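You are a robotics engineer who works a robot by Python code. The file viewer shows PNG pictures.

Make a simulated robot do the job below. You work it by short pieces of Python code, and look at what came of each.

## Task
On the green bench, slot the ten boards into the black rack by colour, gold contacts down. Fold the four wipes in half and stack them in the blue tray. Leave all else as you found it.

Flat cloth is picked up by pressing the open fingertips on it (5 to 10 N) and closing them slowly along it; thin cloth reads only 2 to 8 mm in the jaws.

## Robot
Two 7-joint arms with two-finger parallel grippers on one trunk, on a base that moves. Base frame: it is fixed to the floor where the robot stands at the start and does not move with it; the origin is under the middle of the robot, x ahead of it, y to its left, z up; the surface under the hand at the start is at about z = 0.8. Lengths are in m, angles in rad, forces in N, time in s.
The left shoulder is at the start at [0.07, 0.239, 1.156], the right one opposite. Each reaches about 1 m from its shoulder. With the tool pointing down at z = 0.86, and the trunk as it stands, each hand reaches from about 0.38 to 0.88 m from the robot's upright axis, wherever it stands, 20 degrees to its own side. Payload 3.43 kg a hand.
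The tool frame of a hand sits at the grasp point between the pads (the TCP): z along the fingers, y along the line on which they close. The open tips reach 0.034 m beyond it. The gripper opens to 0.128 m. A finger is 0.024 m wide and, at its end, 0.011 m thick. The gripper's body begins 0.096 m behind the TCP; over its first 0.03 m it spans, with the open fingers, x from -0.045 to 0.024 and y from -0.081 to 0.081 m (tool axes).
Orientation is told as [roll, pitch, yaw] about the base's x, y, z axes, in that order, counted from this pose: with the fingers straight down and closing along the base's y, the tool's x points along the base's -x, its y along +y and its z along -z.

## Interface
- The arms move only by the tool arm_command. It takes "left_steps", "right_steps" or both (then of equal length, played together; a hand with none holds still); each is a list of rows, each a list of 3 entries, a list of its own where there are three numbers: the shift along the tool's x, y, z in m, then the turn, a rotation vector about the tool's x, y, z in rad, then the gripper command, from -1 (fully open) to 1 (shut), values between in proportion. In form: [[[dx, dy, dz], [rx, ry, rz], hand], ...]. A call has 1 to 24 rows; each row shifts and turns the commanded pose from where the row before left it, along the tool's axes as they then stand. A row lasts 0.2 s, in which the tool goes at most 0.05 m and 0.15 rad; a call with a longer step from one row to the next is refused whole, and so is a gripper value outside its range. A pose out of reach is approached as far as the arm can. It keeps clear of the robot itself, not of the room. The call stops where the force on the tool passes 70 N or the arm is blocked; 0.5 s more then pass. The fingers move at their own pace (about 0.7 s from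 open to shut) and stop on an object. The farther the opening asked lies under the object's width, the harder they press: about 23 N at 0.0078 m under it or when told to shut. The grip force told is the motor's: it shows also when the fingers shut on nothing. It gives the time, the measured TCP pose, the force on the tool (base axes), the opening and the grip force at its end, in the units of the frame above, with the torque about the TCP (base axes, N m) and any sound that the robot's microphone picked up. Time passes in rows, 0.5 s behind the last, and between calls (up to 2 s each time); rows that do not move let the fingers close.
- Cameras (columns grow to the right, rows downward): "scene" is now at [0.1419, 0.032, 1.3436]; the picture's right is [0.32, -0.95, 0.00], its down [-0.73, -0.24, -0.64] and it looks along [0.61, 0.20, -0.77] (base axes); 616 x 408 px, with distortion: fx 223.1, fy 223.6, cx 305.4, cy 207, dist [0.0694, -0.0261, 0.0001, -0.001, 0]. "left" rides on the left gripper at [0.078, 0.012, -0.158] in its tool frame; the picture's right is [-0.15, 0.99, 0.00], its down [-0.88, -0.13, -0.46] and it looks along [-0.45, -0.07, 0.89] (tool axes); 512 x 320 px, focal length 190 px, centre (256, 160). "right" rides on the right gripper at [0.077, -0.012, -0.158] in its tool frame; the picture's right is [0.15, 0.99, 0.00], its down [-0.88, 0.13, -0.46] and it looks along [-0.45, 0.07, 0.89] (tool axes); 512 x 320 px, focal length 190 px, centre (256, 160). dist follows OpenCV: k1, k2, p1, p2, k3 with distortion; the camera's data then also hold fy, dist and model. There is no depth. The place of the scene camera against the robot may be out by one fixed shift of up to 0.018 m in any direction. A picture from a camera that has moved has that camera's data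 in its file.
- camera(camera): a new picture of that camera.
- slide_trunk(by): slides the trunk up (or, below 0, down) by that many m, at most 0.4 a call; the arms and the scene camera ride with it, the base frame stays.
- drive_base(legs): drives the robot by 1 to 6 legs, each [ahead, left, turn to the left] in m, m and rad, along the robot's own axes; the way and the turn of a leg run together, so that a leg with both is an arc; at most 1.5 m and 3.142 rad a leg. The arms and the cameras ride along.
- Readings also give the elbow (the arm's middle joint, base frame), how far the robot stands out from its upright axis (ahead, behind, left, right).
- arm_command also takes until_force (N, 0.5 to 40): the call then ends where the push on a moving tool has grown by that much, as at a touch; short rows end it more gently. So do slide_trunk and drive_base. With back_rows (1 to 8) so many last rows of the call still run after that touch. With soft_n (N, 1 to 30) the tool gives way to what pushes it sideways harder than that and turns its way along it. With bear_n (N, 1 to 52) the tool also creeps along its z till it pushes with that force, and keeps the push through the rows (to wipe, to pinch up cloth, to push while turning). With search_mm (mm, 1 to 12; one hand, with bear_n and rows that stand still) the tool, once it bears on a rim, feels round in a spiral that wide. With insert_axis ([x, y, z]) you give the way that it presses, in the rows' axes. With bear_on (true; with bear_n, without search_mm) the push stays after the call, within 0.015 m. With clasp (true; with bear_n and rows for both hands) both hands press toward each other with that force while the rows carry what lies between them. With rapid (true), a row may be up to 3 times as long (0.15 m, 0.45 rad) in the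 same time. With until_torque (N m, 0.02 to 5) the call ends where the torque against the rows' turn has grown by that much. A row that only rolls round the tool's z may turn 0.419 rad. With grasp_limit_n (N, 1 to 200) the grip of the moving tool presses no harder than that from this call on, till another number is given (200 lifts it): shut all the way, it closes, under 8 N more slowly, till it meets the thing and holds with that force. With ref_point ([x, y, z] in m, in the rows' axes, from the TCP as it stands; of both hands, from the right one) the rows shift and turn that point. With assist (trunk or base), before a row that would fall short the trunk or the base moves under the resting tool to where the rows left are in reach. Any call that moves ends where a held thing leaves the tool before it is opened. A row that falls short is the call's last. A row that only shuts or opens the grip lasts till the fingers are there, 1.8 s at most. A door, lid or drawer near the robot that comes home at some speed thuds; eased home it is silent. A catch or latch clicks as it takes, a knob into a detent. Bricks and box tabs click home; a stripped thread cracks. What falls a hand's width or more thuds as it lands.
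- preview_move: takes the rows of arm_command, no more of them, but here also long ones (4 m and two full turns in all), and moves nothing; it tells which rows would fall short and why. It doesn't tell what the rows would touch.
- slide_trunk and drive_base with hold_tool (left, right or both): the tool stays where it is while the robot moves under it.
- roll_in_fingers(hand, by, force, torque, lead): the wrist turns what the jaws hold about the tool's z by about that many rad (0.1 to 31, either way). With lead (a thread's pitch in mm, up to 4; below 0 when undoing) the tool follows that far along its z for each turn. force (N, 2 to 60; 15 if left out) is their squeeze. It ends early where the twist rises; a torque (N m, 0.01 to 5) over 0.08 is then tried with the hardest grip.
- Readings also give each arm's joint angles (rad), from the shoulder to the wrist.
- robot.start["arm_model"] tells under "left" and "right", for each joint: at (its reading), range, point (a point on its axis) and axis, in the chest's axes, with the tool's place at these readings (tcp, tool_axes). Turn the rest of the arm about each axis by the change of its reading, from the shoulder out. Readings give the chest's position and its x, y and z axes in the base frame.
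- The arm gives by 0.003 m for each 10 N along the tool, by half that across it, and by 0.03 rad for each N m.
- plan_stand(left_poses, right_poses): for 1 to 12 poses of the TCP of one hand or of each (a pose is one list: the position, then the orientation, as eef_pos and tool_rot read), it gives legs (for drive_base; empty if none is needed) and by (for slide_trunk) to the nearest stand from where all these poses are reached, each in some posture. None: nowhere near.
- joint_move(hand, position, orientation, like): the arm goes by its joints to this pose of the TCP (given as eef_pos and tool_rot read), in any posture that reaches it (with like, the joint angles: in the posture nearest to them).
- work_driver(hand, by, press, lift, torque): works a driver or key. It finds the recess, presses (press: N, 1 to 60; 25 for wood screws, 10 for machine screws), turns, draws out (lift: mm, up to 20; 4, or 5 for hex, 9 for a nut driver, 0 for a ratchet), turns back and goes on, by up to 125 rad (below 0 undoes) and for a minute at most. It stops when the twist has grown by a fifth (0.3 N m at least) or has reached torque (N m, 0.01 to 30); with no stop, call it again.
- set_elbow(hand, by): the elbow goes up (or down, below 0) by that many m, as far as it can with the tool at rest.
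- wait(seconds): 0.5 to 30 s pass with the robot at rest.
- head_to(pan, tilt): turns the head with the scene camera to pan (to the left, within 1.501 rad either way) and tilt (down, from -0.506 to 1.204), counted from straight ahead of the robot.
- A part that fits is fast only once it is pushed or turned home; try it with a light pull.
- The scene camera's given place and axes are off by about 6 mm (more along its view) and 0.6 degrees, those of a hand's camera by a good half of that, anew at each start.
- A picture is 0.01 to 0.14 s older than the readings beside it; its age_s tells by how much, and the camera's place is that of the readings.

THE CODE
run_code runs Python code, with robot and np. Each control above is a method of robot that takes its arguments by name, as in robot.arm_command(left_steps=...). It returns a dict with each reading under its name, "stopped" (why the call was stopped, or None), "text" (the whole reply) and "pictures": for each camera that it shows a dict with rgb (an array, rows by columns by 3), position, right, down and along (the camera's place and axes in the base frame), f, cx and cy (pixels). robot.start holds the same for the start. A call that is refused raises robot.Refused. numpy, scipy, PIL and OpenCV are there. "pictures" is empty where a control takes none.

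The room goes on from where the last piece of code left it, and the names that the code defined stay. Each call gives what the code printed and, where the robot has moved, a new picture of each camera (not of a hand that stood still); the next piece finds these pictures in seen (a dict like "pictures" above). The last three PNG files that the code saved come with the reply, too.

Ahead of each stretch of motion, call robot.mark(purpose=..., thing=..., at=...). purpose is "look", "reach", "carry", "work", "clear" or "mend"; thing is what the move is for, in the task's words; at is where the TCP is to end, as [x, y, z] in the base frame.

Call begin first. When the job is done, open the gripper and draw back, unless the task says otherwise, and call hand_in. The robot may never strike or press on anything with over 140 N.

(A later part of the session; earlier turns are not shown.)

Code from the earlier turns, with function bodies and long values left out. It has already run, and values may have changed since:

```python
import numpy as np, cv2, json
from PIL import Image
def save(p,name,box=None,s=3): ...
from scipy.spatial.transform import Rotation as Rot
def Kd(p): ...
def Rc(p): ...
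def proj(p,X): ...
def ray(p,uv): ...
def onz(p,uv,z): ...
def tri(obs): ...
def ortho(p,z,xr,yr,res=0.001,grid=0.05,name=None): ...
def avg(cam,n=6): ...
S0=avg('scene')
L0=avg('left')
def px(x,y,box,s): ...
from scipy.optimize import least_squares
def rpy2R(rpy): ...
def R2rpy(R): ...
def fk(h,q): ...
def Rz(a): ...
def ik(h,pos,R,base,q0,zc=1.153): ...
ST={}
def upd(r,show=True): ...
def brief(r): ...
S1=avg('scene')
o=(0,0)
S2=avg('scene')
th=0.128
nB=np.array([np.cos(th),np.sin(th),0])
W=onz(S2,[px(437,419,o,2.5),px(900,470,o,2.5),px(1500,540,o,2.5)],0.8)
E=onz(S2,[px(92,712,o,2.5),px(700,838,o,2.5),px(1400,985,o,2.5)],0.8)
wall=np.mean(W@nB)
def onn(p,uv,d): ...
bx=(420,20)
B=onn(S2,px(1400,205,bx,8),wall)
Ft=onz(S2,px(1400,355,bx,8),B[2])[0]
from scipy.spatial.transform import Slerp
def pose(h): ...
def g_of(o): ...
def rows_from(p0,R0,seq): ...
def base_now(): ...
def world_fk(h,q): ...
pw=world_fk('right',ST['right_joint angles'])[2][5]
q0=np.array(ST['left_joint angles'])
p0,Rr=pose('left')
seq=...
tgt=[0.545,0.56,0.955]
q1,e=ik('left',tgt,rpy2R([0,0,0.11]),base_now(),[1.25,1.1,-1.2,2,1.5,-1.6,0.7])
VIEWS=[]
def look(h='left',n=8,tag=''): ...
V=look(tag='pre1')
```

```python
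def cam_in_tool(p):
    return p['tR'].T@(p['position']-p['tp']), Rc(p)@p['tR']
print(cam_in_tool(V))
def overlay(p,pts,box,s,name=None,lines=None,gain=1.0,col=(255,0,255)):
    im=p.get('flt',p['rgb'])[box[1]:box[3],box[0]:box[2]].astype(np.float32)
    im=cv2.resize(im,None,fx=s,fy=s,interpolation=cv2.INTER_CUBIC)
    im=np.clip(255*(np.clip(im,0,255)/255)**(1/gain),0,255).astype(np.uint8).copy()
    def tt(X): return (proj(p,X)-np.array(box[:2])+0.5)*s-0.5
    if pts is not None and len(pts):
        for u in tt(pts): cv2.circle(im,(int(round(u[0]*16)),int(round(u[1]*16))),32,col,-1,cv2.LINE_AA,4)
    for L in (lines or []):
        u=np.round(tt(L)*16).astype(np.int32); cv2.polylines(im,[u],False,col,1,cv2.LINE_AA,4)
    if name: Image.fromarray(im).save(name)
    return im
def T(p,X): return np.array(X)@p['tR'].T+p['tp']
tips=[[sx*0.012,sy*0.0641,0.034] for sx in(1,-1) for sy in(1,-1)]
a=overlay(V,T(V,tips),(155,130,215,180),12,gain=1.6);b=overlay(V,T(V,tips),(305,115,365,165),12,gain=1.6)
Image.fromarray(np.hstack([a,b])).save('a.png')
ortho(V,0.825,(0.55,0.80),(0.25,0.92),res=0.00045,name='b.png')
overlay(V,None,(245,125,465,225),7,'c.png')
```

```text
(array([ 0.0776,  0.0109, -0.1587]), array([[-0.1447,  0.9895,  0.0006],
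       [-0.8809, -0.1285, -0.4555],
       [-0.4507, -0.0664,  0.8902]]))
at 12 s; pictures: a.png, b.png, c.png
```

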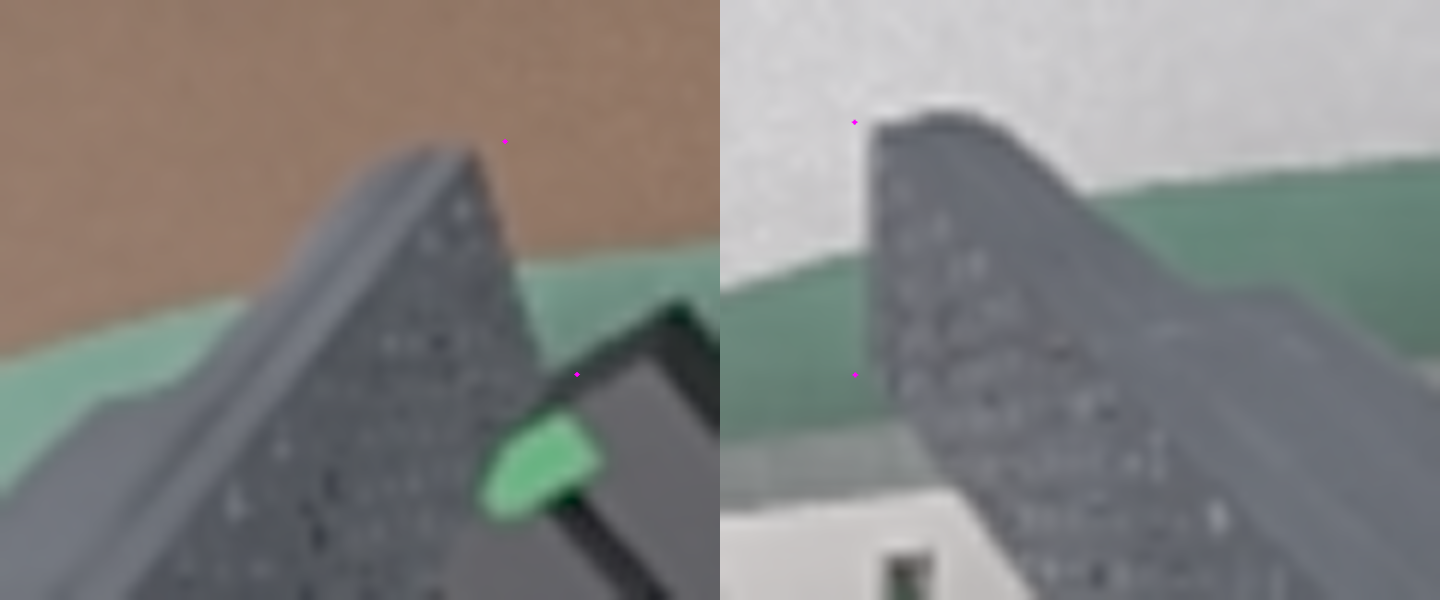

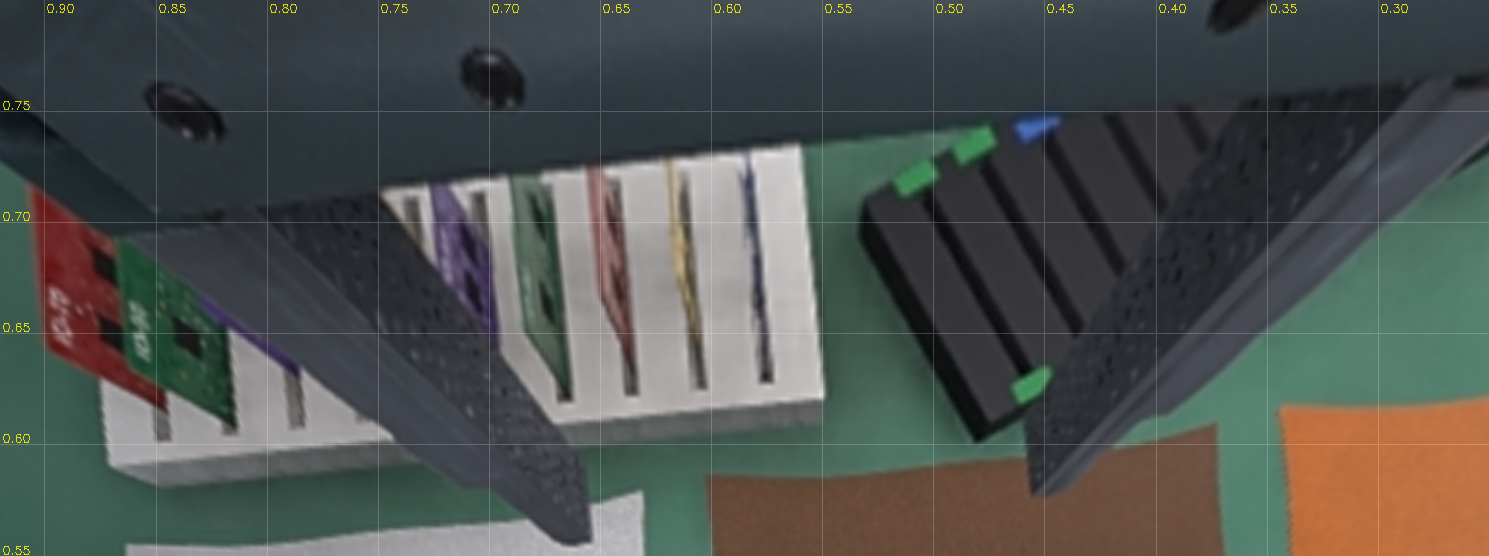

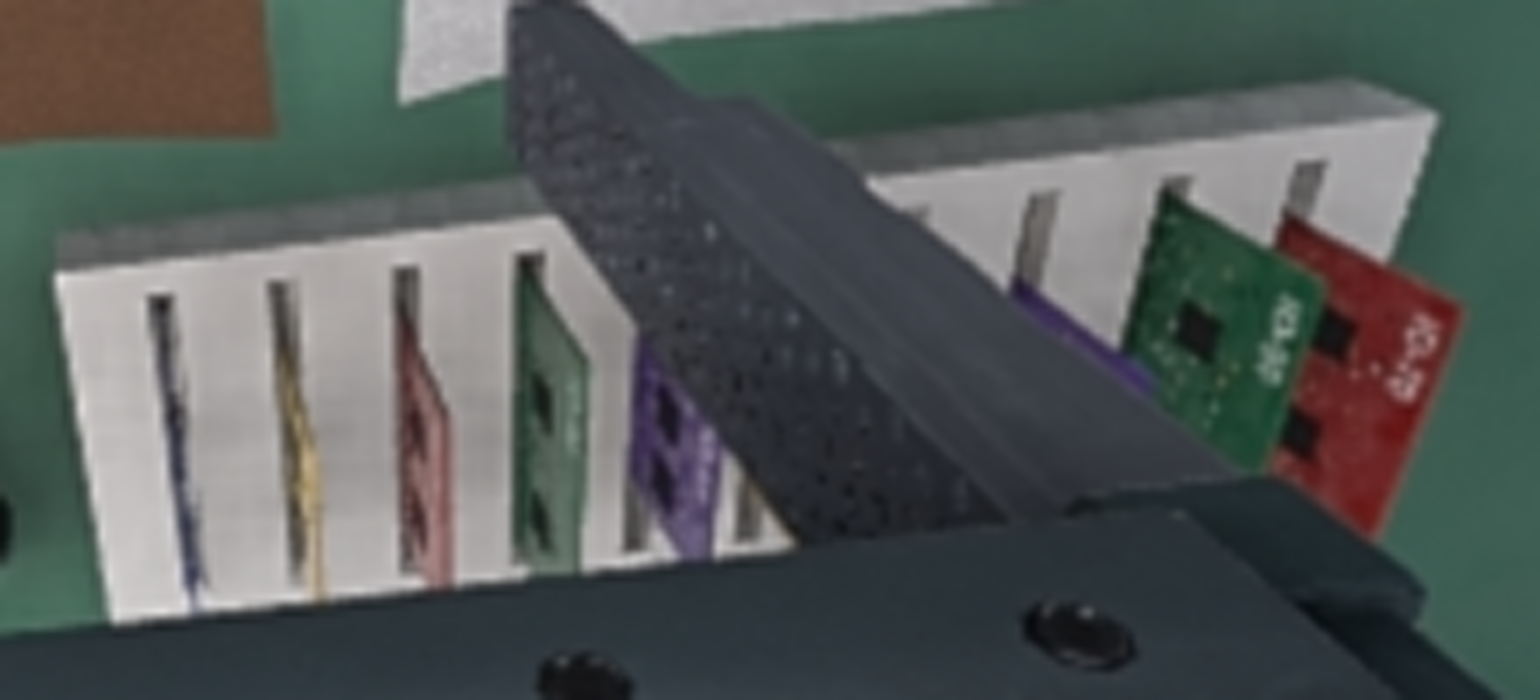

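```python
cb=(245,125)
ends=[(161,296),(283,282),(405,268),(529,254),(1044,192),(1177,177),(1312,161)]; idx=np.array([0,1,2,3,7,8,9])
for z in (0.82,0.825,0.83):
    Ee=onz(V,[px(*e,cb,7) for e in ends],z)
    A=np.c_[np.ones(7),idx]; co=np.linalg.lstsq(A,Ee[:,:2],rcond=None)[0]
    print(z,co,np.linalg.norm(co[1]),np.arctan2(-co[1,0],co[1,1]),np.abs(A@co-Ee[:,:2]).max())
print('far ends',onz(V,[px(*e,cb,7) for e in [(295,585),(408,574),(521,562),(635,549),(748,538)]],0.825))
def vert(p,uv_low,uv_high,z):
    lo=onz(p,uv_low,z)[0]; v=ray(p,uv_high)[0]; t=((lo-p['position'])[:2]@v[:2])/(v[:2]@v[:2]); return lo,p['position']+t*v
print(vert(V,px(1350,78,cb,7),px(1438,114,cb,7),0.8))
print(vert(V,px(1285,214,cb,7),px(1465,302,cb,7),0.825))
print(vert(V,px(1166,190,cb,7),px(1328,283,cb,7),0.825))
print('wipe corner',tri([(V,px(1368,358,o,3)),(L0,px(1326,547,o,3))]),tri([(V,px(907,419,o,3)),(L0,px(984,611,o,3))]))
```

```text
0.82 [[ 0.6312  0.5757]
 [-0.003   0.0306]] 0.03078180385774822 0.09840497946292034 0.0002543991404333479
0.825 [[ 0.6284  0.5755]
 [-0.003   0.0301]] 0.030257947427221557 0.09840497946292032 0.00025006967922791556
0.83 [[ 0.6256  0.5753]
 [-0.0029  0.0296]] 0.029734090996694853 0.09840497946291944 0.0002457402180222612
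far ends [[0.7226 0.6121 0.825 ]
 [0.7197 0.6435 0.825 ]
 [0.7165 0.6745 0.825 ]
 [0.7129 0.7054 0.825 ]
 [0.7101 0.7357 0.825 ]]
(array([0.591, 0.872, 0.8  ]), array([0.591 , 0.8719, 0.8242]))
(array([0.6154, 0.8455, 0.825 ]), array([0.6141, 0.8462, 0.8704]))
(array([0.608 , 0.8149, 0.825 ]), array([0.6079, 0.815 , 0.8713]))
wipe corner (array([0.5602, 0.8836, 0.807 ]), [array([0.21, 0.02]), array([-0.15, -0.03])]) (array([0.5877, 0.6366, 0.8033]), [array([-0.2 ,  0.04]), array([ 0.15, -0.03])])
at 12 s; pictures: none, as the robot has not moved
```

```python
CMD={}
def Ry(yaw): return rpy2R([0,0,yaw])
def round_path(pts,rad,n=12):
    # polyline with rounded corners; returns points and their fractional waypoint index
    pts=[np.array(p,float) for p in pts]; P=[pts[0]];U=[0.]
    if np.isscalar(rad): rad=[rad]*len(pts)
    for i in range(1,len(pts)-1):
        a,b,c=pts[i-1:i+2]; la=np.linalg.norm(b-a)+1e-9; lc=np.linalg.norm(c-b)+1e-9
        ra=min(rad[i],la*(1 if i==1 else .5)); rc=min(rad[i],lc*(1 if i==len(pts)-2 else .5))
        A=b+(a-b)*ra/la; C=b+(c-b)*rc/lc
        for t in np.linspace(0,1,n):
            P.append((1-t)**2*A+2*t*(1-t)*b+t*t*C); U.append((1-t)**2*(i-ra/la)+2*t*(1-t)*i+t*t*(i+rc/lc))
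    P.append(pts[-1]);U.append(len(pts)-1.)
    P=np.array(P);U=np.array(U)+np.arange(len(U))*1e-9
    u=np.linspace(0,U[-1],400)
    return np.stack([np.interp(u,U,P[:,k]) for k in range(3)],1),np.clip(u,0,len(pts)-1)
def plan(p0,R0,g0,wps,v=0.04,w=0.12,rad=0.03,acc=0.018,n=None):
    # wps: (pos,R,g[,v]) ; g is interpolated along the leg
    pts=[p0]+[x[0] for x in wps];Rs=[R0]+[x[1] for x in wps];gs=[g0]+[x[2] for x in wps]
    vs=[x[3] if len(x)>3 else v for x in wps]
    P,u=round_path(pts,rad); sl=Slerp(np.arange(len(pts)),Rot.from_matrix(np.array(Rs)));RR=sl(u)
    dp=np.linalg.norm(np.diff(P,axis=0),axis=1);da=(RR[:-1].inv()*RR[1:]).magnitude()
    ds=np.maximum(np.maximum(dp,da*v/w),1e-7)
    vm=np.array([vs[min(int(x),len(vs)-1)] for x in u]); vm[0]=vm[-1]=min(0.004,min(vs))
    for i in range(1,len(u)): vm[i]=min(vm[i],np.sqrt(vm[i-1]**2+2*acc*ds[i-1]))
    for i in range(len(u)-2,-1,-1): vm[i]=min(vm[i],np.sqrt(vm[i+1]**2+2*acc*ds[i]))
    t=np.r_[0,np.cumsum(ds/(0.5*(vm[1:]+vm[:-1])))]
    N=max(1,int(np.ceil(t[-1]))); 
    if n: N=max(N,n)
    ui=np.interp(np.linspace(0,t[-1],N+1)[1:],t,u)
    return [(np.array([np.interp(x,u,P[:,k]) for k in range(3)]),sl(min(x,len(pts)-1)).as_matrix(),float(np.interp(x,np.arange(len(pts)),gs))) for x in ui]
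GR={'left':-1.,'right':-1.}
def go(h,wps,show=True,kw=None,**k):
    p0,R0=pose(h); seq=plan(p0,R0,GR[h],wps,**k); rows=rows_from(p0,R0,seq)
    for i in range(0,len(rows),24):
        r=upd(robot.arm_command(**{h+'_steps':rows[i:i+24]},**(kw or {})),False)
        if r['stopped']: break
    GR[h]=rows[-1][2]
    if show:
        p,R=pose(h); print(h,'rows',len(rows),'t',r['t'],'stop',r['stopped'],'p',p,'err mm',((p-seq[-1][0])*1000).round(1),'rot err',Rot.from_matrix(R@seq[-1][1].T).as_rotvec().round(4),'F',r[h+'_contact_force'],'M',r[h+'_moment'],'o',r[h+'_opening'],'g',r[h+'_grasp_force'],{k:v for k,v in r.items() if k not in robot.start})
    return r
yawH=0.0984
tg=np.array([0.6756,0.5802,0.922]); G16=g_of(0.016)
robot.mark(purpose='reach',thing='blue board',at=[0.6756,0.5802,0.888])
r=go('left',[([0.60,0.572,0.928],Ry(yawH),0.3),(tg,Ry(yawH),G16)],rad=0.04)
print(r['text'])
V2=look(tag='above blue'); save(V2,'a.png',s=3)
```

```text
left rows 6 t 14.0 stop None p [0.6755 0.5808 0.9214] err mm [-0.1  0.6 -0.6] rot err [0.0065 0.0057 0.0066] F [-0.2, 0.2, 0.3] M [-0.05, -0.05, 0.0] o 0.0158 g 0.0 {"left joints allow a turn about the tool's z of": [3.665, -2.269]}
t: 14.0
left_eef_pos: [0.6755, 0.5808, 0.9214]
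left_tool_rot: [0.007, 0.005, 0.105]
left_contact_force: [-0.2, 0.2, 0.3]
left_moment: [-0.05, -0.05, 0.0]
left_opening: 0.0158
left_grasp_force: 0.0
left_joint angles: [1.365, 0.955, -1.237, 1.553, 1.442, -1.738, 0.672]
left_elbow: [0.374, 0.73, 1.111]
right_eef_pos: [0.6102, 0.0395, 1.0096]
right_tool_rot: [-0.002, 0.004, 0.0]
right_contact_force: [-0.2, -0.2, -0.5]
right_moment: [0.04, -0.04, 0.0]
right_opening: 0.1282
right_grasp_force: 0.1
right_joint angles: [1.67, 0.541, -1.456, 1.831, -1.447, 1.71, -1.84]
right_elbow: [0.486, -0.273, 1.198]
left joints allow a turn about the tool's z of: [3.665, -2.269]
trunk travel left (down, up): [-0.637, 0.303]
robot x, y, heading: [0.0366, 0.1607, -0.001]
stands out: [0.7, 0.3, 0.65, 0.5]
chest position: [0.0398, 0.16, 1.1556]
chest axes: [[1.0, 0.0, -0.0045], [0.0, 1.0, -0.0009], [0.0045, 0.0009, 1.0]]
head pan, tilt: [0.321, 0.721]
at 14 s; pictures: scene, left, a.png
```

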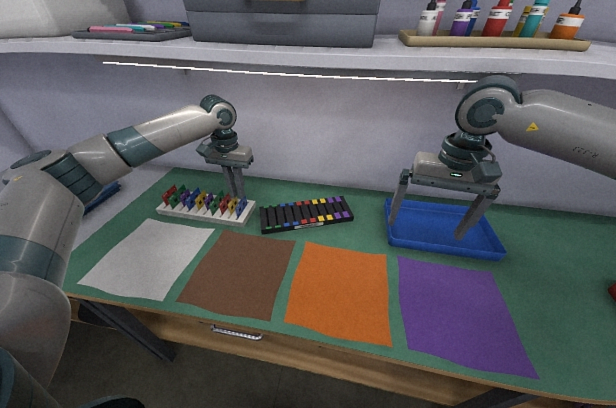

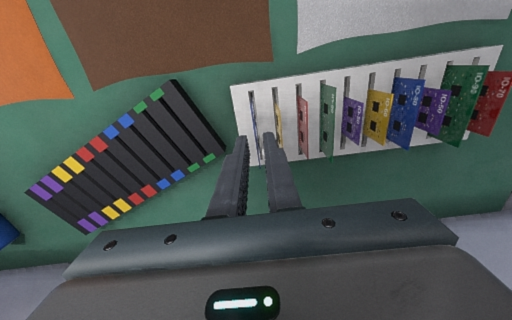

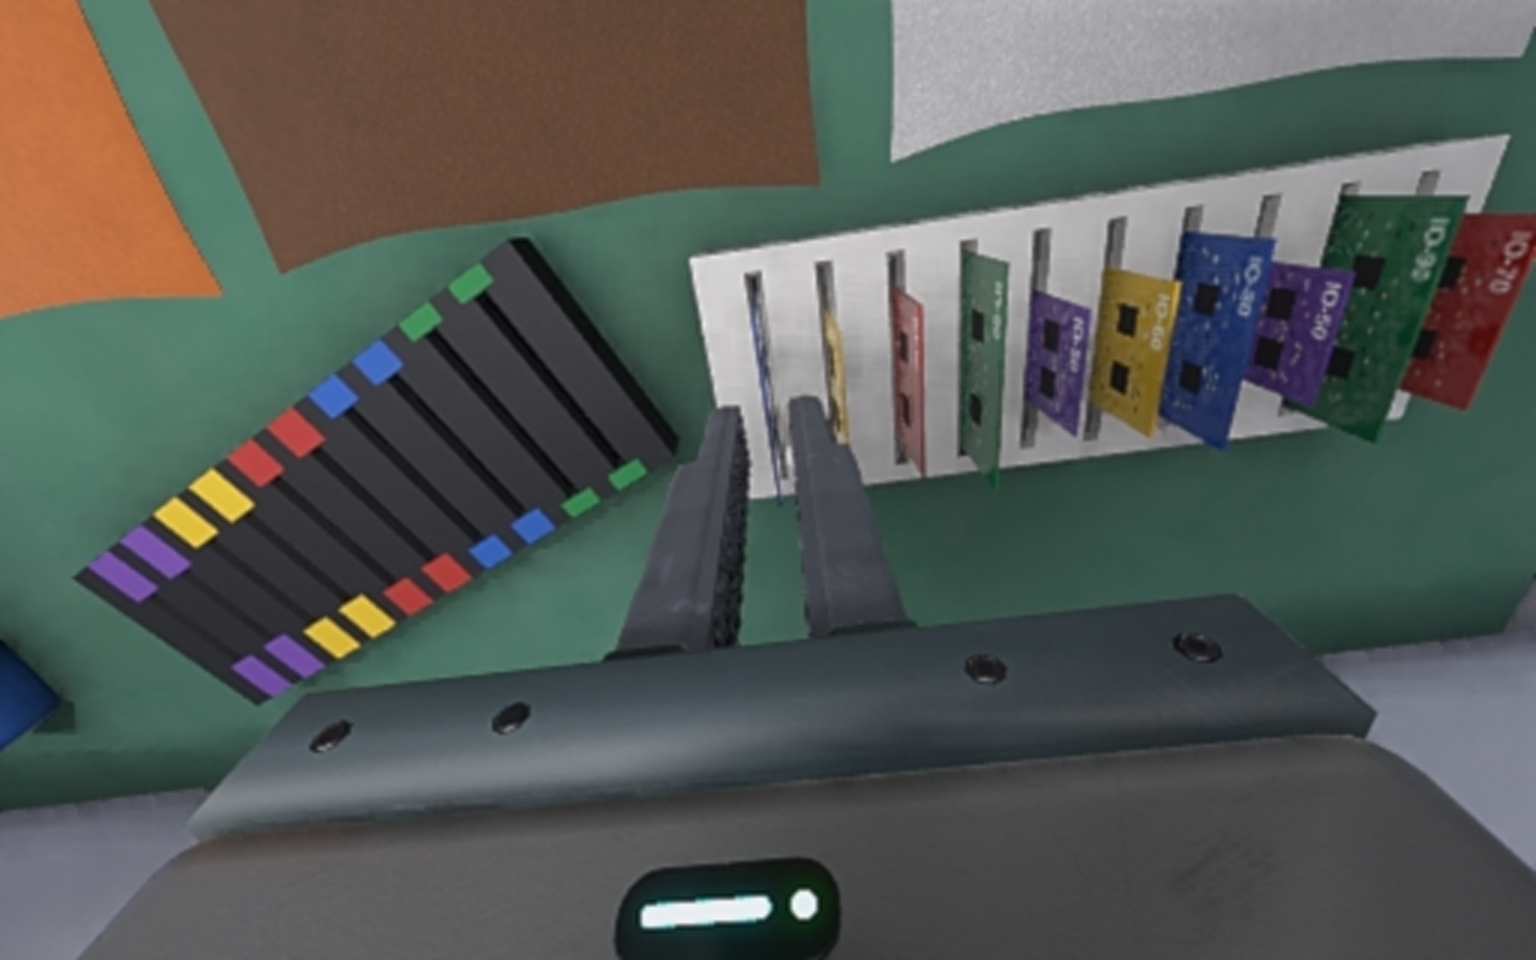

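```python
def rect(p,org,yaw,z,ar,br,res=0.00025,gain=1.0,name=None,grid=0.01,lab=True):
    # a along slot (up in picture), b across (left in picture)
    ea=np.array([np.cos(yaw),np.sin(yaw),0]);eb=np.array([-np.sin(yaw),np.cos(yaw),0])
    As=np.arange(ar[1],ar[0],-res);Bs=np.arange(br[1],br[0],-res)
    A,B=np.meshgrid(As,Bs,indexing='ij')
    X=np.array([org[0],org[1],z])+A[...,None]*ea+B[...,None]*eb
    uv=proj(p,X.reshape(-1,3)).reshape(A.shape+(2,)).astype(np.float32)
    f=cv2.remap(p.get('flt',p['rgb'].astype(np.float32)),uv[...,0],uv[...,1],cv2.INTER_CUBIC)
    im=np.clip(255*(np.clip(f,0,255)/255)**(1/gain),0,255).astype(np.uint8).copy()
    if grid:
        for a in np.arange(np.ceil(ar[0]/grid)*grid,ar[1],grid):
            r=int(round((ar[1]-a)/res)); cv2.line(im,(0,r),(8,r),(255,255,0),1); cv2.putText(im,'%d'%round(a*1000),(9,r+4),0,0.35,(255,255,0),1)
        for b in np.arange(np.ceil(br[0]/grid)*grid,br[1],grid):
            c=int(round((br[1]-b)/res)); cv2.line(im,(c,0),(c,8),(255,255,0),1); cv2.putText(im,'%d'%round(b*1000),(c-10,20),0,0.35,(255,255,0),1)
    if name: Image.fromarray(im).save(name)
    return im,f,As,Bs
_=rect(V2,(0.6756,0.5802),yawH,0.827,(-0.075,0.075),(-0.04,0.32),name='a.png')
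_=rect(V2,(0.674,0.486),0.52,0.827,(-0.075,0.075),(-0.32,0.04),name='b.png',gain=1.8)
tips=[[sx*0.012,sy*0.0079,0.034] for sx in(1,-1) for sy in(1,-1)]
_=overlay(V2,T(V2,tips),(215,80,305,180),10,'c.png',gain=1.3)
```

```text
at 14 s; pictures: a.png, b.png, c.png
```

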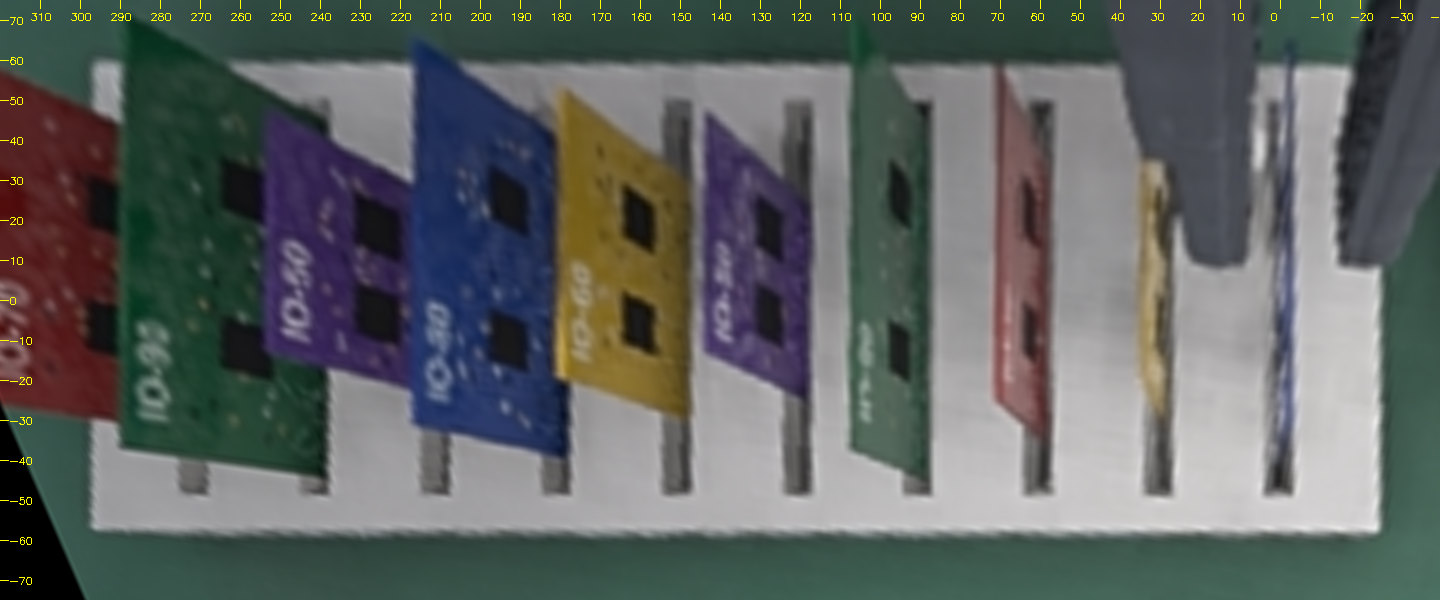

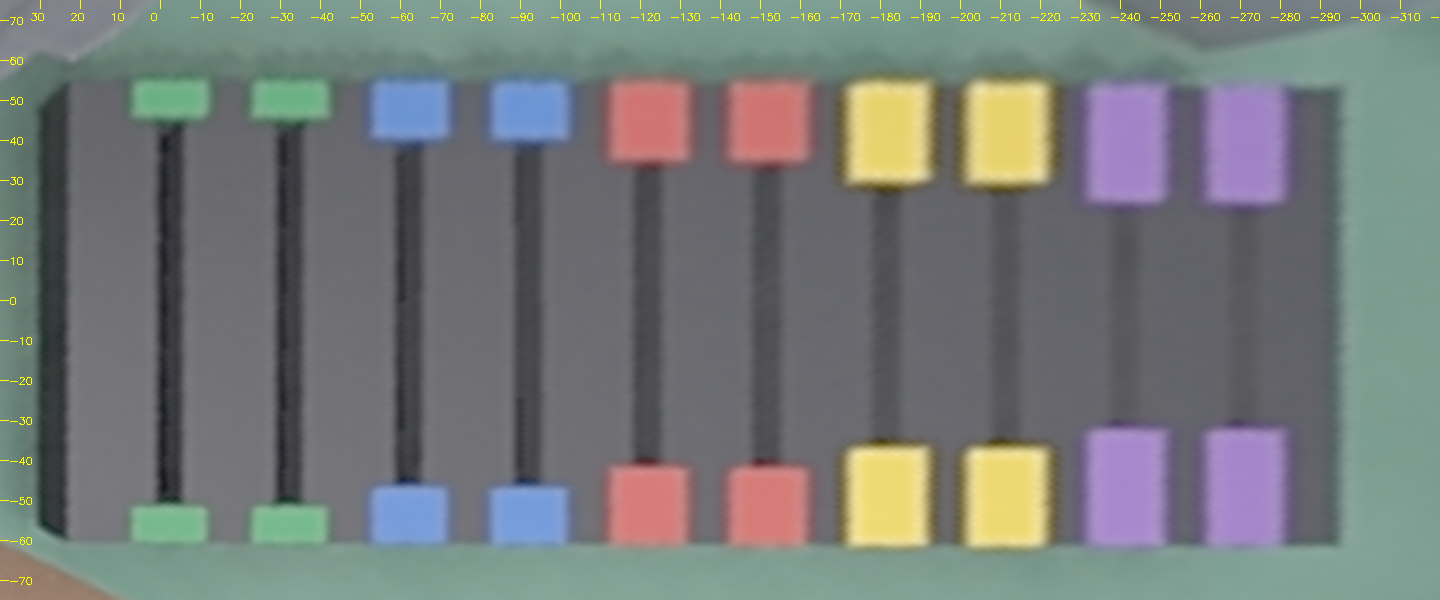

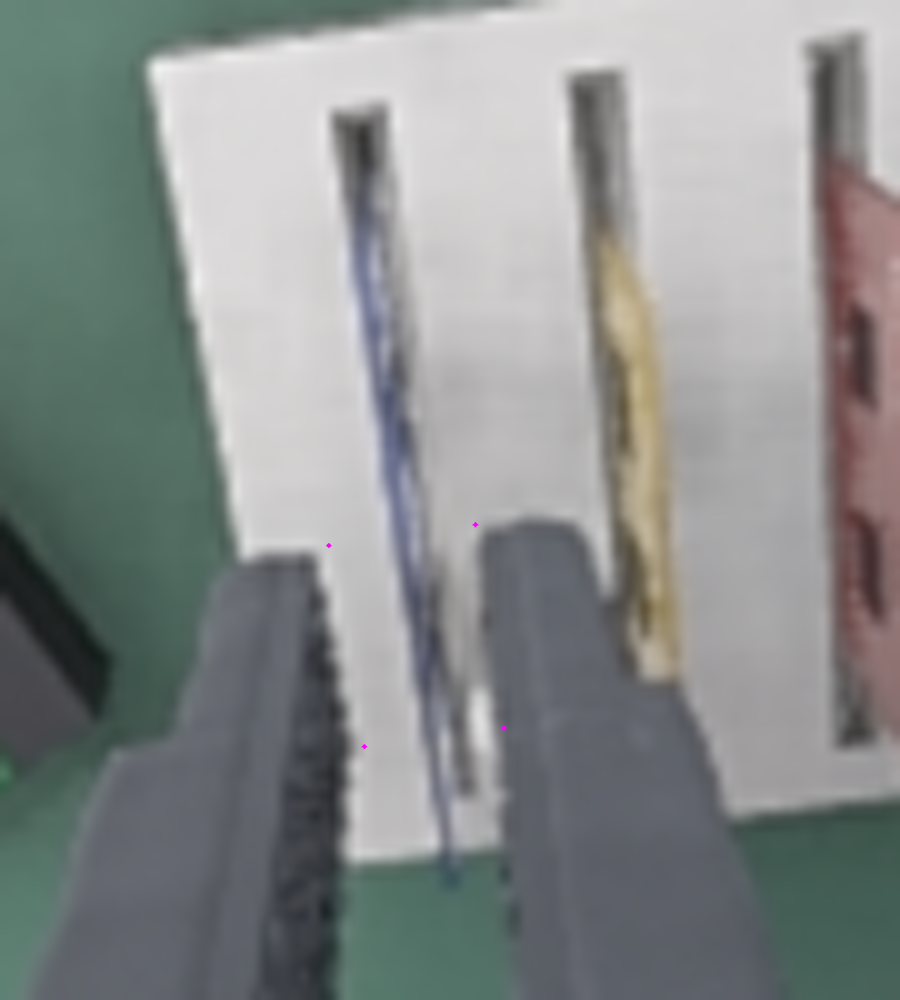

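```python
def frame(org,yaw):
    ea=np.array([np.cos(yaw),np.sin(yaw),0]);eb=np.array([-np.sin(yaw),np.cos(yaw),0])
    return lambda a,b,z: np.array([org[0],org[1],0])+a*ea+b*eb+np.array([0,0,z])
H=frame((0.6751,0.5810),yawH)
yawK=0.52
K=frame(frame((0.674,0.486),yawK)(-0.003,-0.0025,0)[:2],yawK)
ZG=0.888
def grip(h,g,n=1,**kw):
    r=upd(robot.arm_command(**{h+'_steps':[[[0,0,0],[0,0,0],float(g)]]*n},**kw),False); GR[h]=g
    print(h,'grip',r['t'],r['stopped'],r[h+'_eef_pos'],r[h+'_tool_rot'],'F',r[h+'_contact_force'],'M',r[h+'_moment'],'o',r[h+'_opening'],'g',r[h+'_grasp_force'],{k:v for k,v in r.items() if k not in robot.start and 'joints allow' not in k})
    return r
robot.mark(purpose='reach',thing='blue board',at=[float(x) for x in H(0,0,ZG)])
r=go('left',[(H(0,0,ZG),Ry(yawH),G16)],v=0.015,acc=0.01)
V3=look(tag='around blue')
r=grip('left',1.0)
V4=look(tag='grip blue')
a=overlay(V3,None,(215,60,305,180),8,gain=1.3);b=overlay(V4,None,(215,60,305,180),8,gain=1.3)
Image.fromarray(np.hstack([a,b])).save('a.png')
```

```text
left rows 4 t 15.2 stop None p [0.6752 0.5807 0.8885] err mm [ 0.1 -0.3  0.5] rot err [ 0.0024 -0.0038 -0.0044] F [0.5, -0.7, -0.1] M [0.12, 0.1, 0.01] o 0.0158 g 0.1 {"left joints allow a turn about the tool's z of": [3.665, -2.269]}
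left grip 16.1 None [0.6756, 0.5807, 0.8886] [0.002, -0.004, 0.094] F [0.4, -0.2, 0.8] M [-0.02, 0.09, 0.0] o 0.0007 g 23.4 {'left_mean force': [0.27, -0.31, 0.44], 'right_mean force': [-0.06, -0.48, -0.64]}
at 16 s; pictures: scene, left, a.png
```

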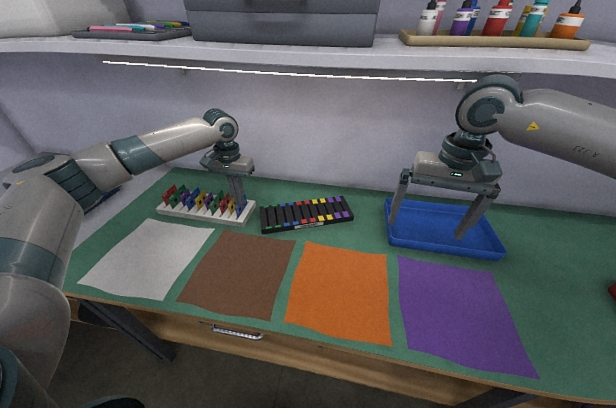

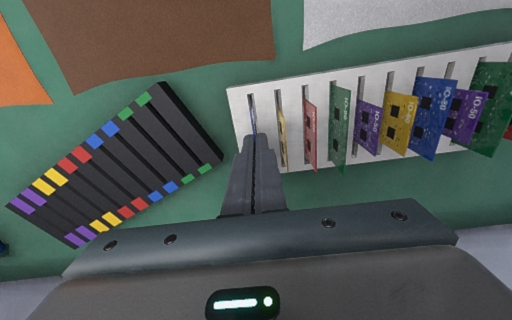

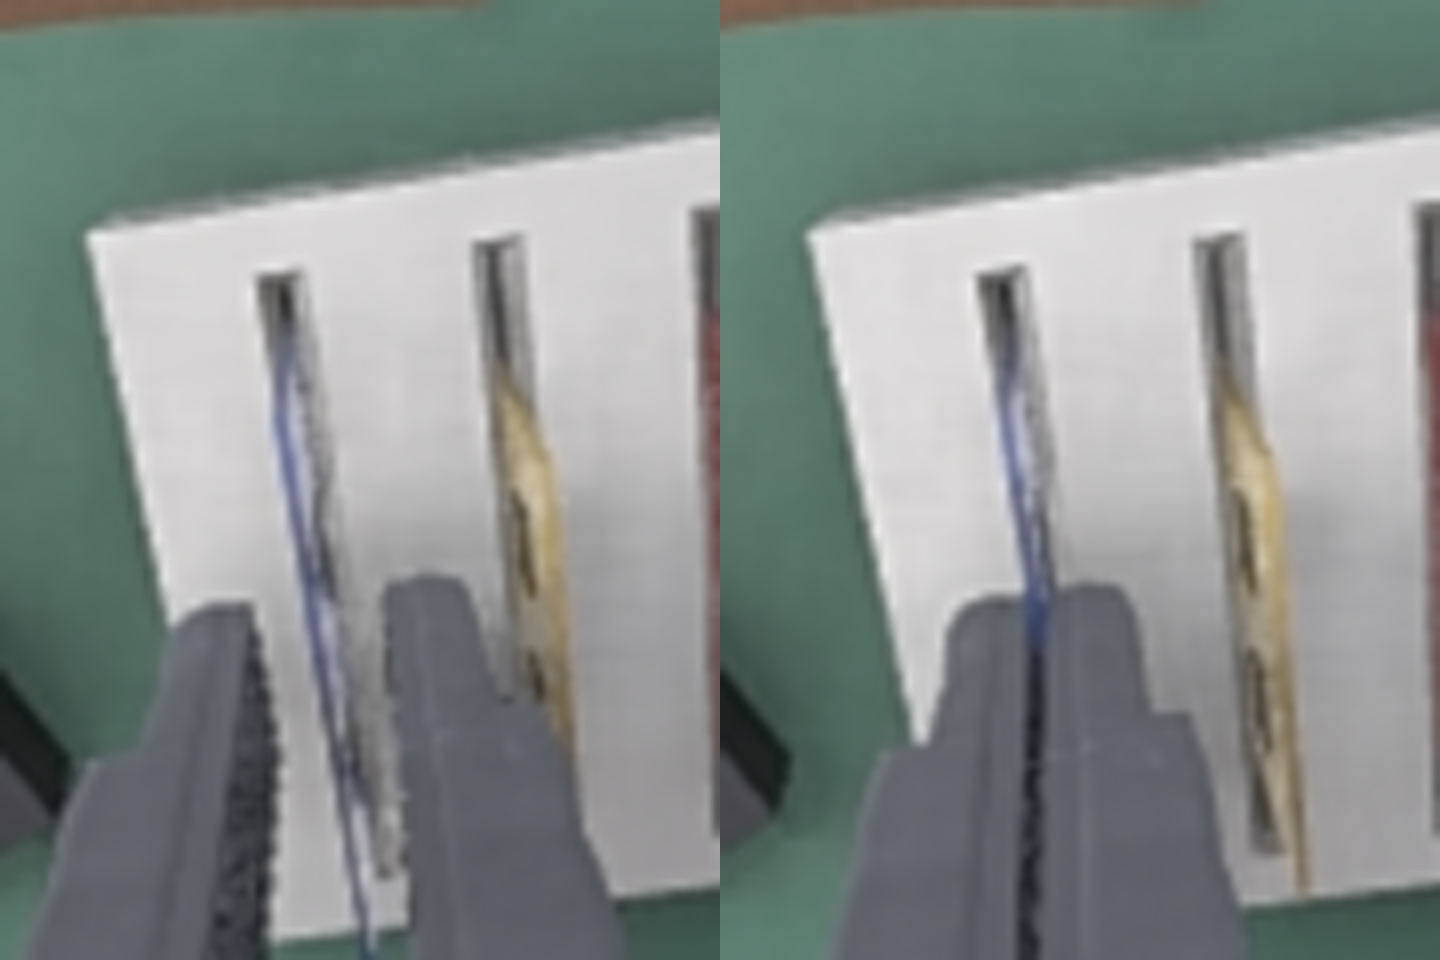

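```python
from scipy.ndimage import map_coordinates
WID=[0.09,0.09,0.08,0.08,0.07,0.07,0.06,0.06,0.05,0.05]
def edge_meas(p,X,N,half=0.003,minc=12):
    # X pts, N normals (pointing from dark to bright); returns offsets along N
    g=p['flt']@np.array([0.3,0.59,0.11],np.float32)
    s=np.linspace(-half,half,25)
    P=X[:,None,:]+s[None,:,None]*N[:,None,:]
    uv=proj(p,P.reshape(-1,3)); val=map_coordinates(g,[uv[:,1],uv[:,0]],order=3,mode='nearest').reshape(len(X),-1)
    lo=val[:,:3].mean(1);hi=val[:,-3:].mean(1);out=np.full(len(X),np.nan)
    uvc=proj(p,X)
    for i in range(len(X)):
        if hi[i]-lo[i]<minc or not(2<uvc[i,0]<510 and 2<uvc[i,1]<318): continue
        d=np.diff(val[i]);j=np.argmax(d)
        if j in(0,len(d)-1): continue
        y0,y1,y2=d[j-1:j+2]; dj=0.5*(y0-y2)/(y0-2*y1+y2+1e-9)
        out[i]=np.interp(j+dj+0.5,np.arange(25),s)
    return out
def rack_edges(ks):
    L=[]
    for k in ks:
        b=-0.03*k;a0=WID[k]/2+0.003
        for sa in(1,-1):
            for a in np.arange(a0+0.003,0.056,0.002):
                L.append((sa*a,b+0.01,0,-1));L.append((sa*a,b-0.01,0,1))
            for db in(-0.007,-0.0055,0.0055,0.007): L.append((sa*a0,b+db,sa,0))
    return np.array(L)
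def fit_model(p,L,par,fixz=False,it=3,grow=True):
    par=np.array(par,float) # x,y,yaw,z,grow
    def geo(par):
        f=frame(par[:2],par[2]);ea=f(1,0,0)-f(0,0,0);eb=f(0,1,0)-f(0,0,0)
        N=L[:,2:3]*ea+L[:,3:4]*eb
        return f(0,0,par[3])+L[:,:1]*ea+L[:,1:2]*eb+N*par[4],N
    for i in range(it):
        X,N=geo(par);d=edge_meas(p,X,N);ok=np.isfinite(d);uv=proj(p,(X+N*np.nan_to_num(d)[:,None])[ok])
        p0=par.copy()
        def res(q):
            X,N=geo(q);return np.r_[((onz(p,uv,q[3])-X[ok])*N[ok]).sum(1)*1000,(q[3]-p0[3])*(1e6 if fixz else 1),(q[4])*100]
        s=least_squares(res,par,loss='cauchy',f_scale=0.3,x_scale=[1e-3,1e-3,1e-2,1e-3,1e-3]);par=s.x
    return par,int(ok.sum()),float(np.median(np.abs(s.fun)))
def holder_edges():
    L=[]
    for b in np.arange(-0.02,0.29,0.004): L+=[(-0.058,b,1,0),(0.058,b,-1,0)]
    for a in np.arange(-0.054,0.055,0.003): L+=[(a,-0.025,0,1),(a,0.295,0,-1)]
    for k in range(10):
        for sa in(1,-1):
            for db in(-0.001,0.001): L.append((sa*0.0485,0.03*k+db,sa,0))
            for a in (0.0465,0.045): L+=[(sa*a,0.03*k+0.0033,0,1),(sa*a,0.03*k-0.0033,0,-1)]
    return np.array(L)
HE=holder_edges()
for v in VIEWS:
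    print(v['tag'],'rack',fit_model(v,rack_edges(range(10)),[*K(0,0,0)[:2],yawK,0.827,0]),'holder',fit_model(v,HE,[0.676,0.5805,yawH,0.827,0]))
```

```text
pre1 rack (array([0.673 , 0.4817, 0.5211, 0.8259, 0.0005]), 51, 0.10954919425015322) holder (array([0.6743, 0.5795, 0.0957, 0.8285, 0.0001]), 188, 0.27897213337491844)
above blue rack (array([0.6729, 0.4817, 0.5174, 0.8259, 0.0005]), 392, 0.16581866082920688) holder (array([0.6754, 0.5802, 0.0968, 0.8289, 0.0002]), 265, 0.27968971737950565)
around blue rack (array([0.6727, 0.4815, 0.5181, 0.8257, 0.0005]), 392, 0.1824784042813139) holder (array([0.6752, 0.5801, 0.0959, 0.8288, 0.0003]), 227, 0.1857459558547952)
grip blue rack (array([0.6728, 0.4817, 0.5176, 0.8257, 0.0005]), 392, 0.16197046280293048) holder (array([0.6753, 0.5803, 0.0955, 0.8285, 0.0002]), 238, 0.19107644331225465)
at 16 s; pictures: none, as the robot has not moved
```

```python
yawK=0.518; K=frame((0.6728,0.4816),yawK)
ZC=0.922
p,R=pose('left')
robot.mark(purpose='carry',thing='blue board',at=[float(x) for x in K(0,-0.09,ZG)])
r=go('left',[([p[0],p[1],ZC+0.002],Ry(0.096),1.,0.02),(K(0,-0.0895,ZC-0.003),Ry(yawK),1.)],rad=0.008)
V5=look(tag='blue over slot');S3=look('scene');R3=look('right')
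print(fit_model(V5,rack_edges(range(10)),[0.6728,0.4816,yawK,0.826,0]))
a=overlay(V5,None,(205,60,305,180),8,'a.png',gain=1.5)
a=overlay(S3,None,(250,170,330,235),10,gain=1.3);b=overlay(R3,None,(380,140,460,205),10,gain=1.3)
Image.fromarray(np.hstack([a,b])).save('b.png')
```

```text
left rows 8 t 18.1 stop None p [0.7169 0.4043 0.92  ] err mm [-0.2  0.5  1. ] rot err [-0.0045 -0.0002 -0.001 ] F [0.5, 0.2, -0.8] M [-0.06, 0.09, -0.01] o 0.0007 g 23.0 {"left joints allow a turn about the tool's z of": [4.363, -1.745]}
(array([0.6731, 0.4821, 0.5165, 0.8272, 0.0006]), 360, 0.12825336589177208)
at 18 s; pictures: scene, left, a.png, b.png
```

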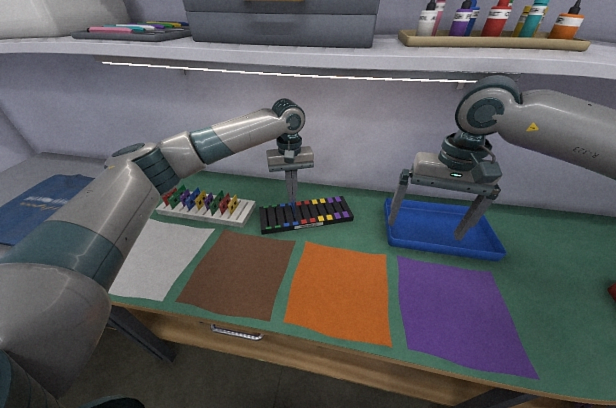

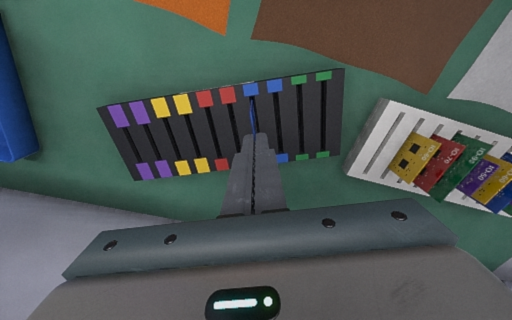

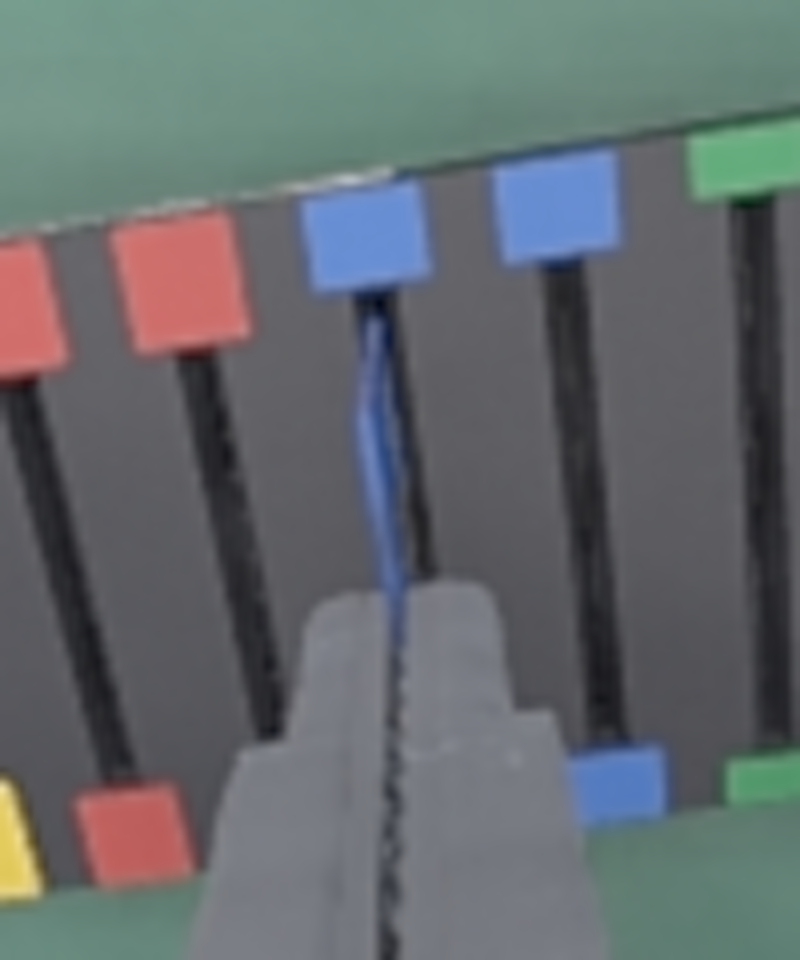

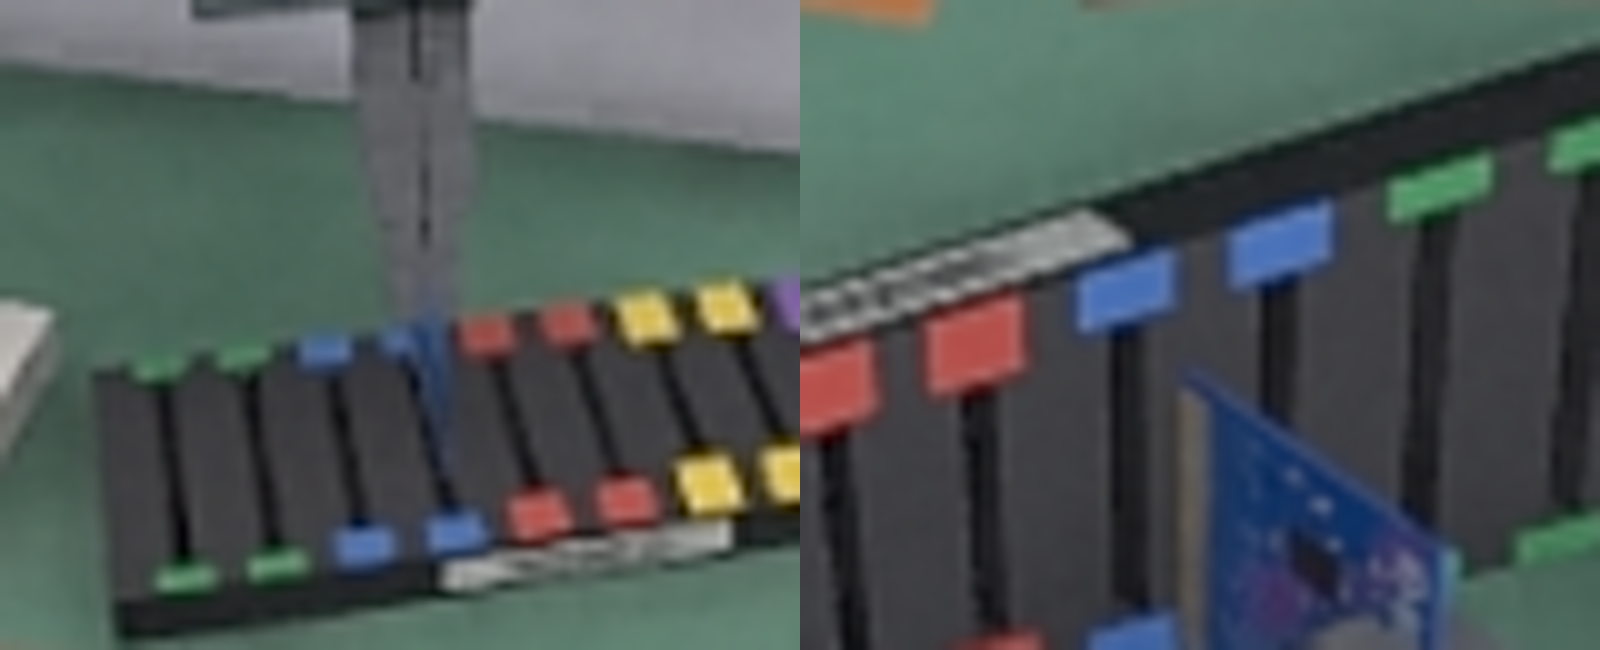

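```python
def board_outline(w,dz=0.016): return np.array([[w/2,0,dz],[w/2,0,dz+0.06],[-w/2,0,dz+0.06],[-w/2,0,dz],[w/2,0,dz]])
def in_tool_plane(p,uv,axis,val):
    c=p['tR'].T@(p['position']-p['tp']);v=p['tR'].T@ray(p,uv)[0];return c+v*(val-c[axis])/v[axis]
print('near bottom corner',in_tool_plane(V5,px(376,316,(205,60),8),2,0.076),'near top',in_tool_plane(V5,px(366,412,(205,60),8),2,0.016),'at fingers',in_tool_plane(V5,px(398,600,(205,60),8),2,0.016))
Kn=frame((0.6731,0.4821),0.5165)
print('slot centre in tool',V5['tR'].T@(Kn(0,-0.09,0.827)-V5['tp']))
robot.mark(purpose='work',thing='blue board into black rack',at=[float(x) for x in K(0,-0.09,ZG)])
p,R=pose('left')
tg=np.array([*Kn(0,-0.0898,0)[:2],0.884])
print(tg-p)
r=go('left',[(tg,Ry(0.517),1.)],v=0.005,acc=0.01,kw=dict(until_force=5))
print(r['text'])
V6=look(tag='blue in slot');R4=look('right')
a=overlay(V6,None,(205,60,305,180),7,gain=1.5);b=overlay(R4,None,(380,130,480,250),7,gain=1.3)
Image.fromarray(np.hstack([a,b])).save('a.png')
```

```text
near bottom corner [0.0407 0.0002 0.076 ] near top [0.0399 0.0001 0.016 ] at fingers [0.017  0.0003 0.016 ]
slot centre in tool [-0.0005 -0.0003  0.093 ]
[ 0.0005 -0.0003 -0.036 ]
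left rows 8 t 20.4 stop stopped in row 8 (left hand): the force on the tool changed by as much as was asked; the commanded pose now lies on the row's line, as far along as the tool got p [0.7175 0.4038 0.8888] err mm [ 0.1 -0.2  4.8] rot err [-0.0035 -0.002  -0.    ] F [-0.8, 0.5, 0.9] M [0.05, 0.0, 0.03] o 0.0007 g 23.0 {"left joints allow a turn about the tool's z of": [4.363, -1.745], 'stopped in row 8 (left hand)': "the force on the tool changed by as much as was asked; the commanded pose now lies on the row's line, as far along as the tool got"}
t: 20.4
left_eef_pos: [0.7175, 0.4038, 0.8888]
left_tool_rot: [-0.004, 0.0, 0.517]
left_contact_force: [-0.8, 0.5, 0.9]
left_moment: [0.05, 0.0, 0.03]
left_opening: 0.0007
left_grasp_force: 23.0
left_joint angles: [1.344, 0.634, -1.267, 1.497, 1.372, -1.716, 1.337]
left_elbow: [0.461, 0.627, 1.084]
right_eef_pos: [0.6103, 0.0389, 1.0093]
right_tool_rot: [-0.002, 0.004, 0.0]
right_contact_force: [-0.1, -0.3, -0.5]
right_moment: [0.06, -0.02, 0.01]
right_opening: 0.1282
right_grasp_force: 0.1
right_joint angles: [1.67, 0.541, -1.456, 1.831, -1.447, 1.71, -1.84]
right_elbow: [0.486, -0.274, 1.198]
left joints allow a turn about the tool's z of: [4.363, -1.745]
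trunk travel left (down, up): [-0.636, 0.304]
robot x, y, heading: [0.0366, 0.1607, -0.001]
stands out: [0.74, 0.3, 0.55, 0.5]
chest position: [0.0399, 0.1594, 1.1559]
chest axes: [[1.0, -0.0001, -0.0045], [0.0001, 1.0, -0.0004], [0.0045, 0.0004, 1.0]]
head pan, tilt: [0.321, 0.721]
stopped in row 8 (left hand): the force on the tool changed by as much as was asked; the commanded pose now lies on the row's line, as far along as the tool got
at 20 s; pictures: scene, left, a.png
```

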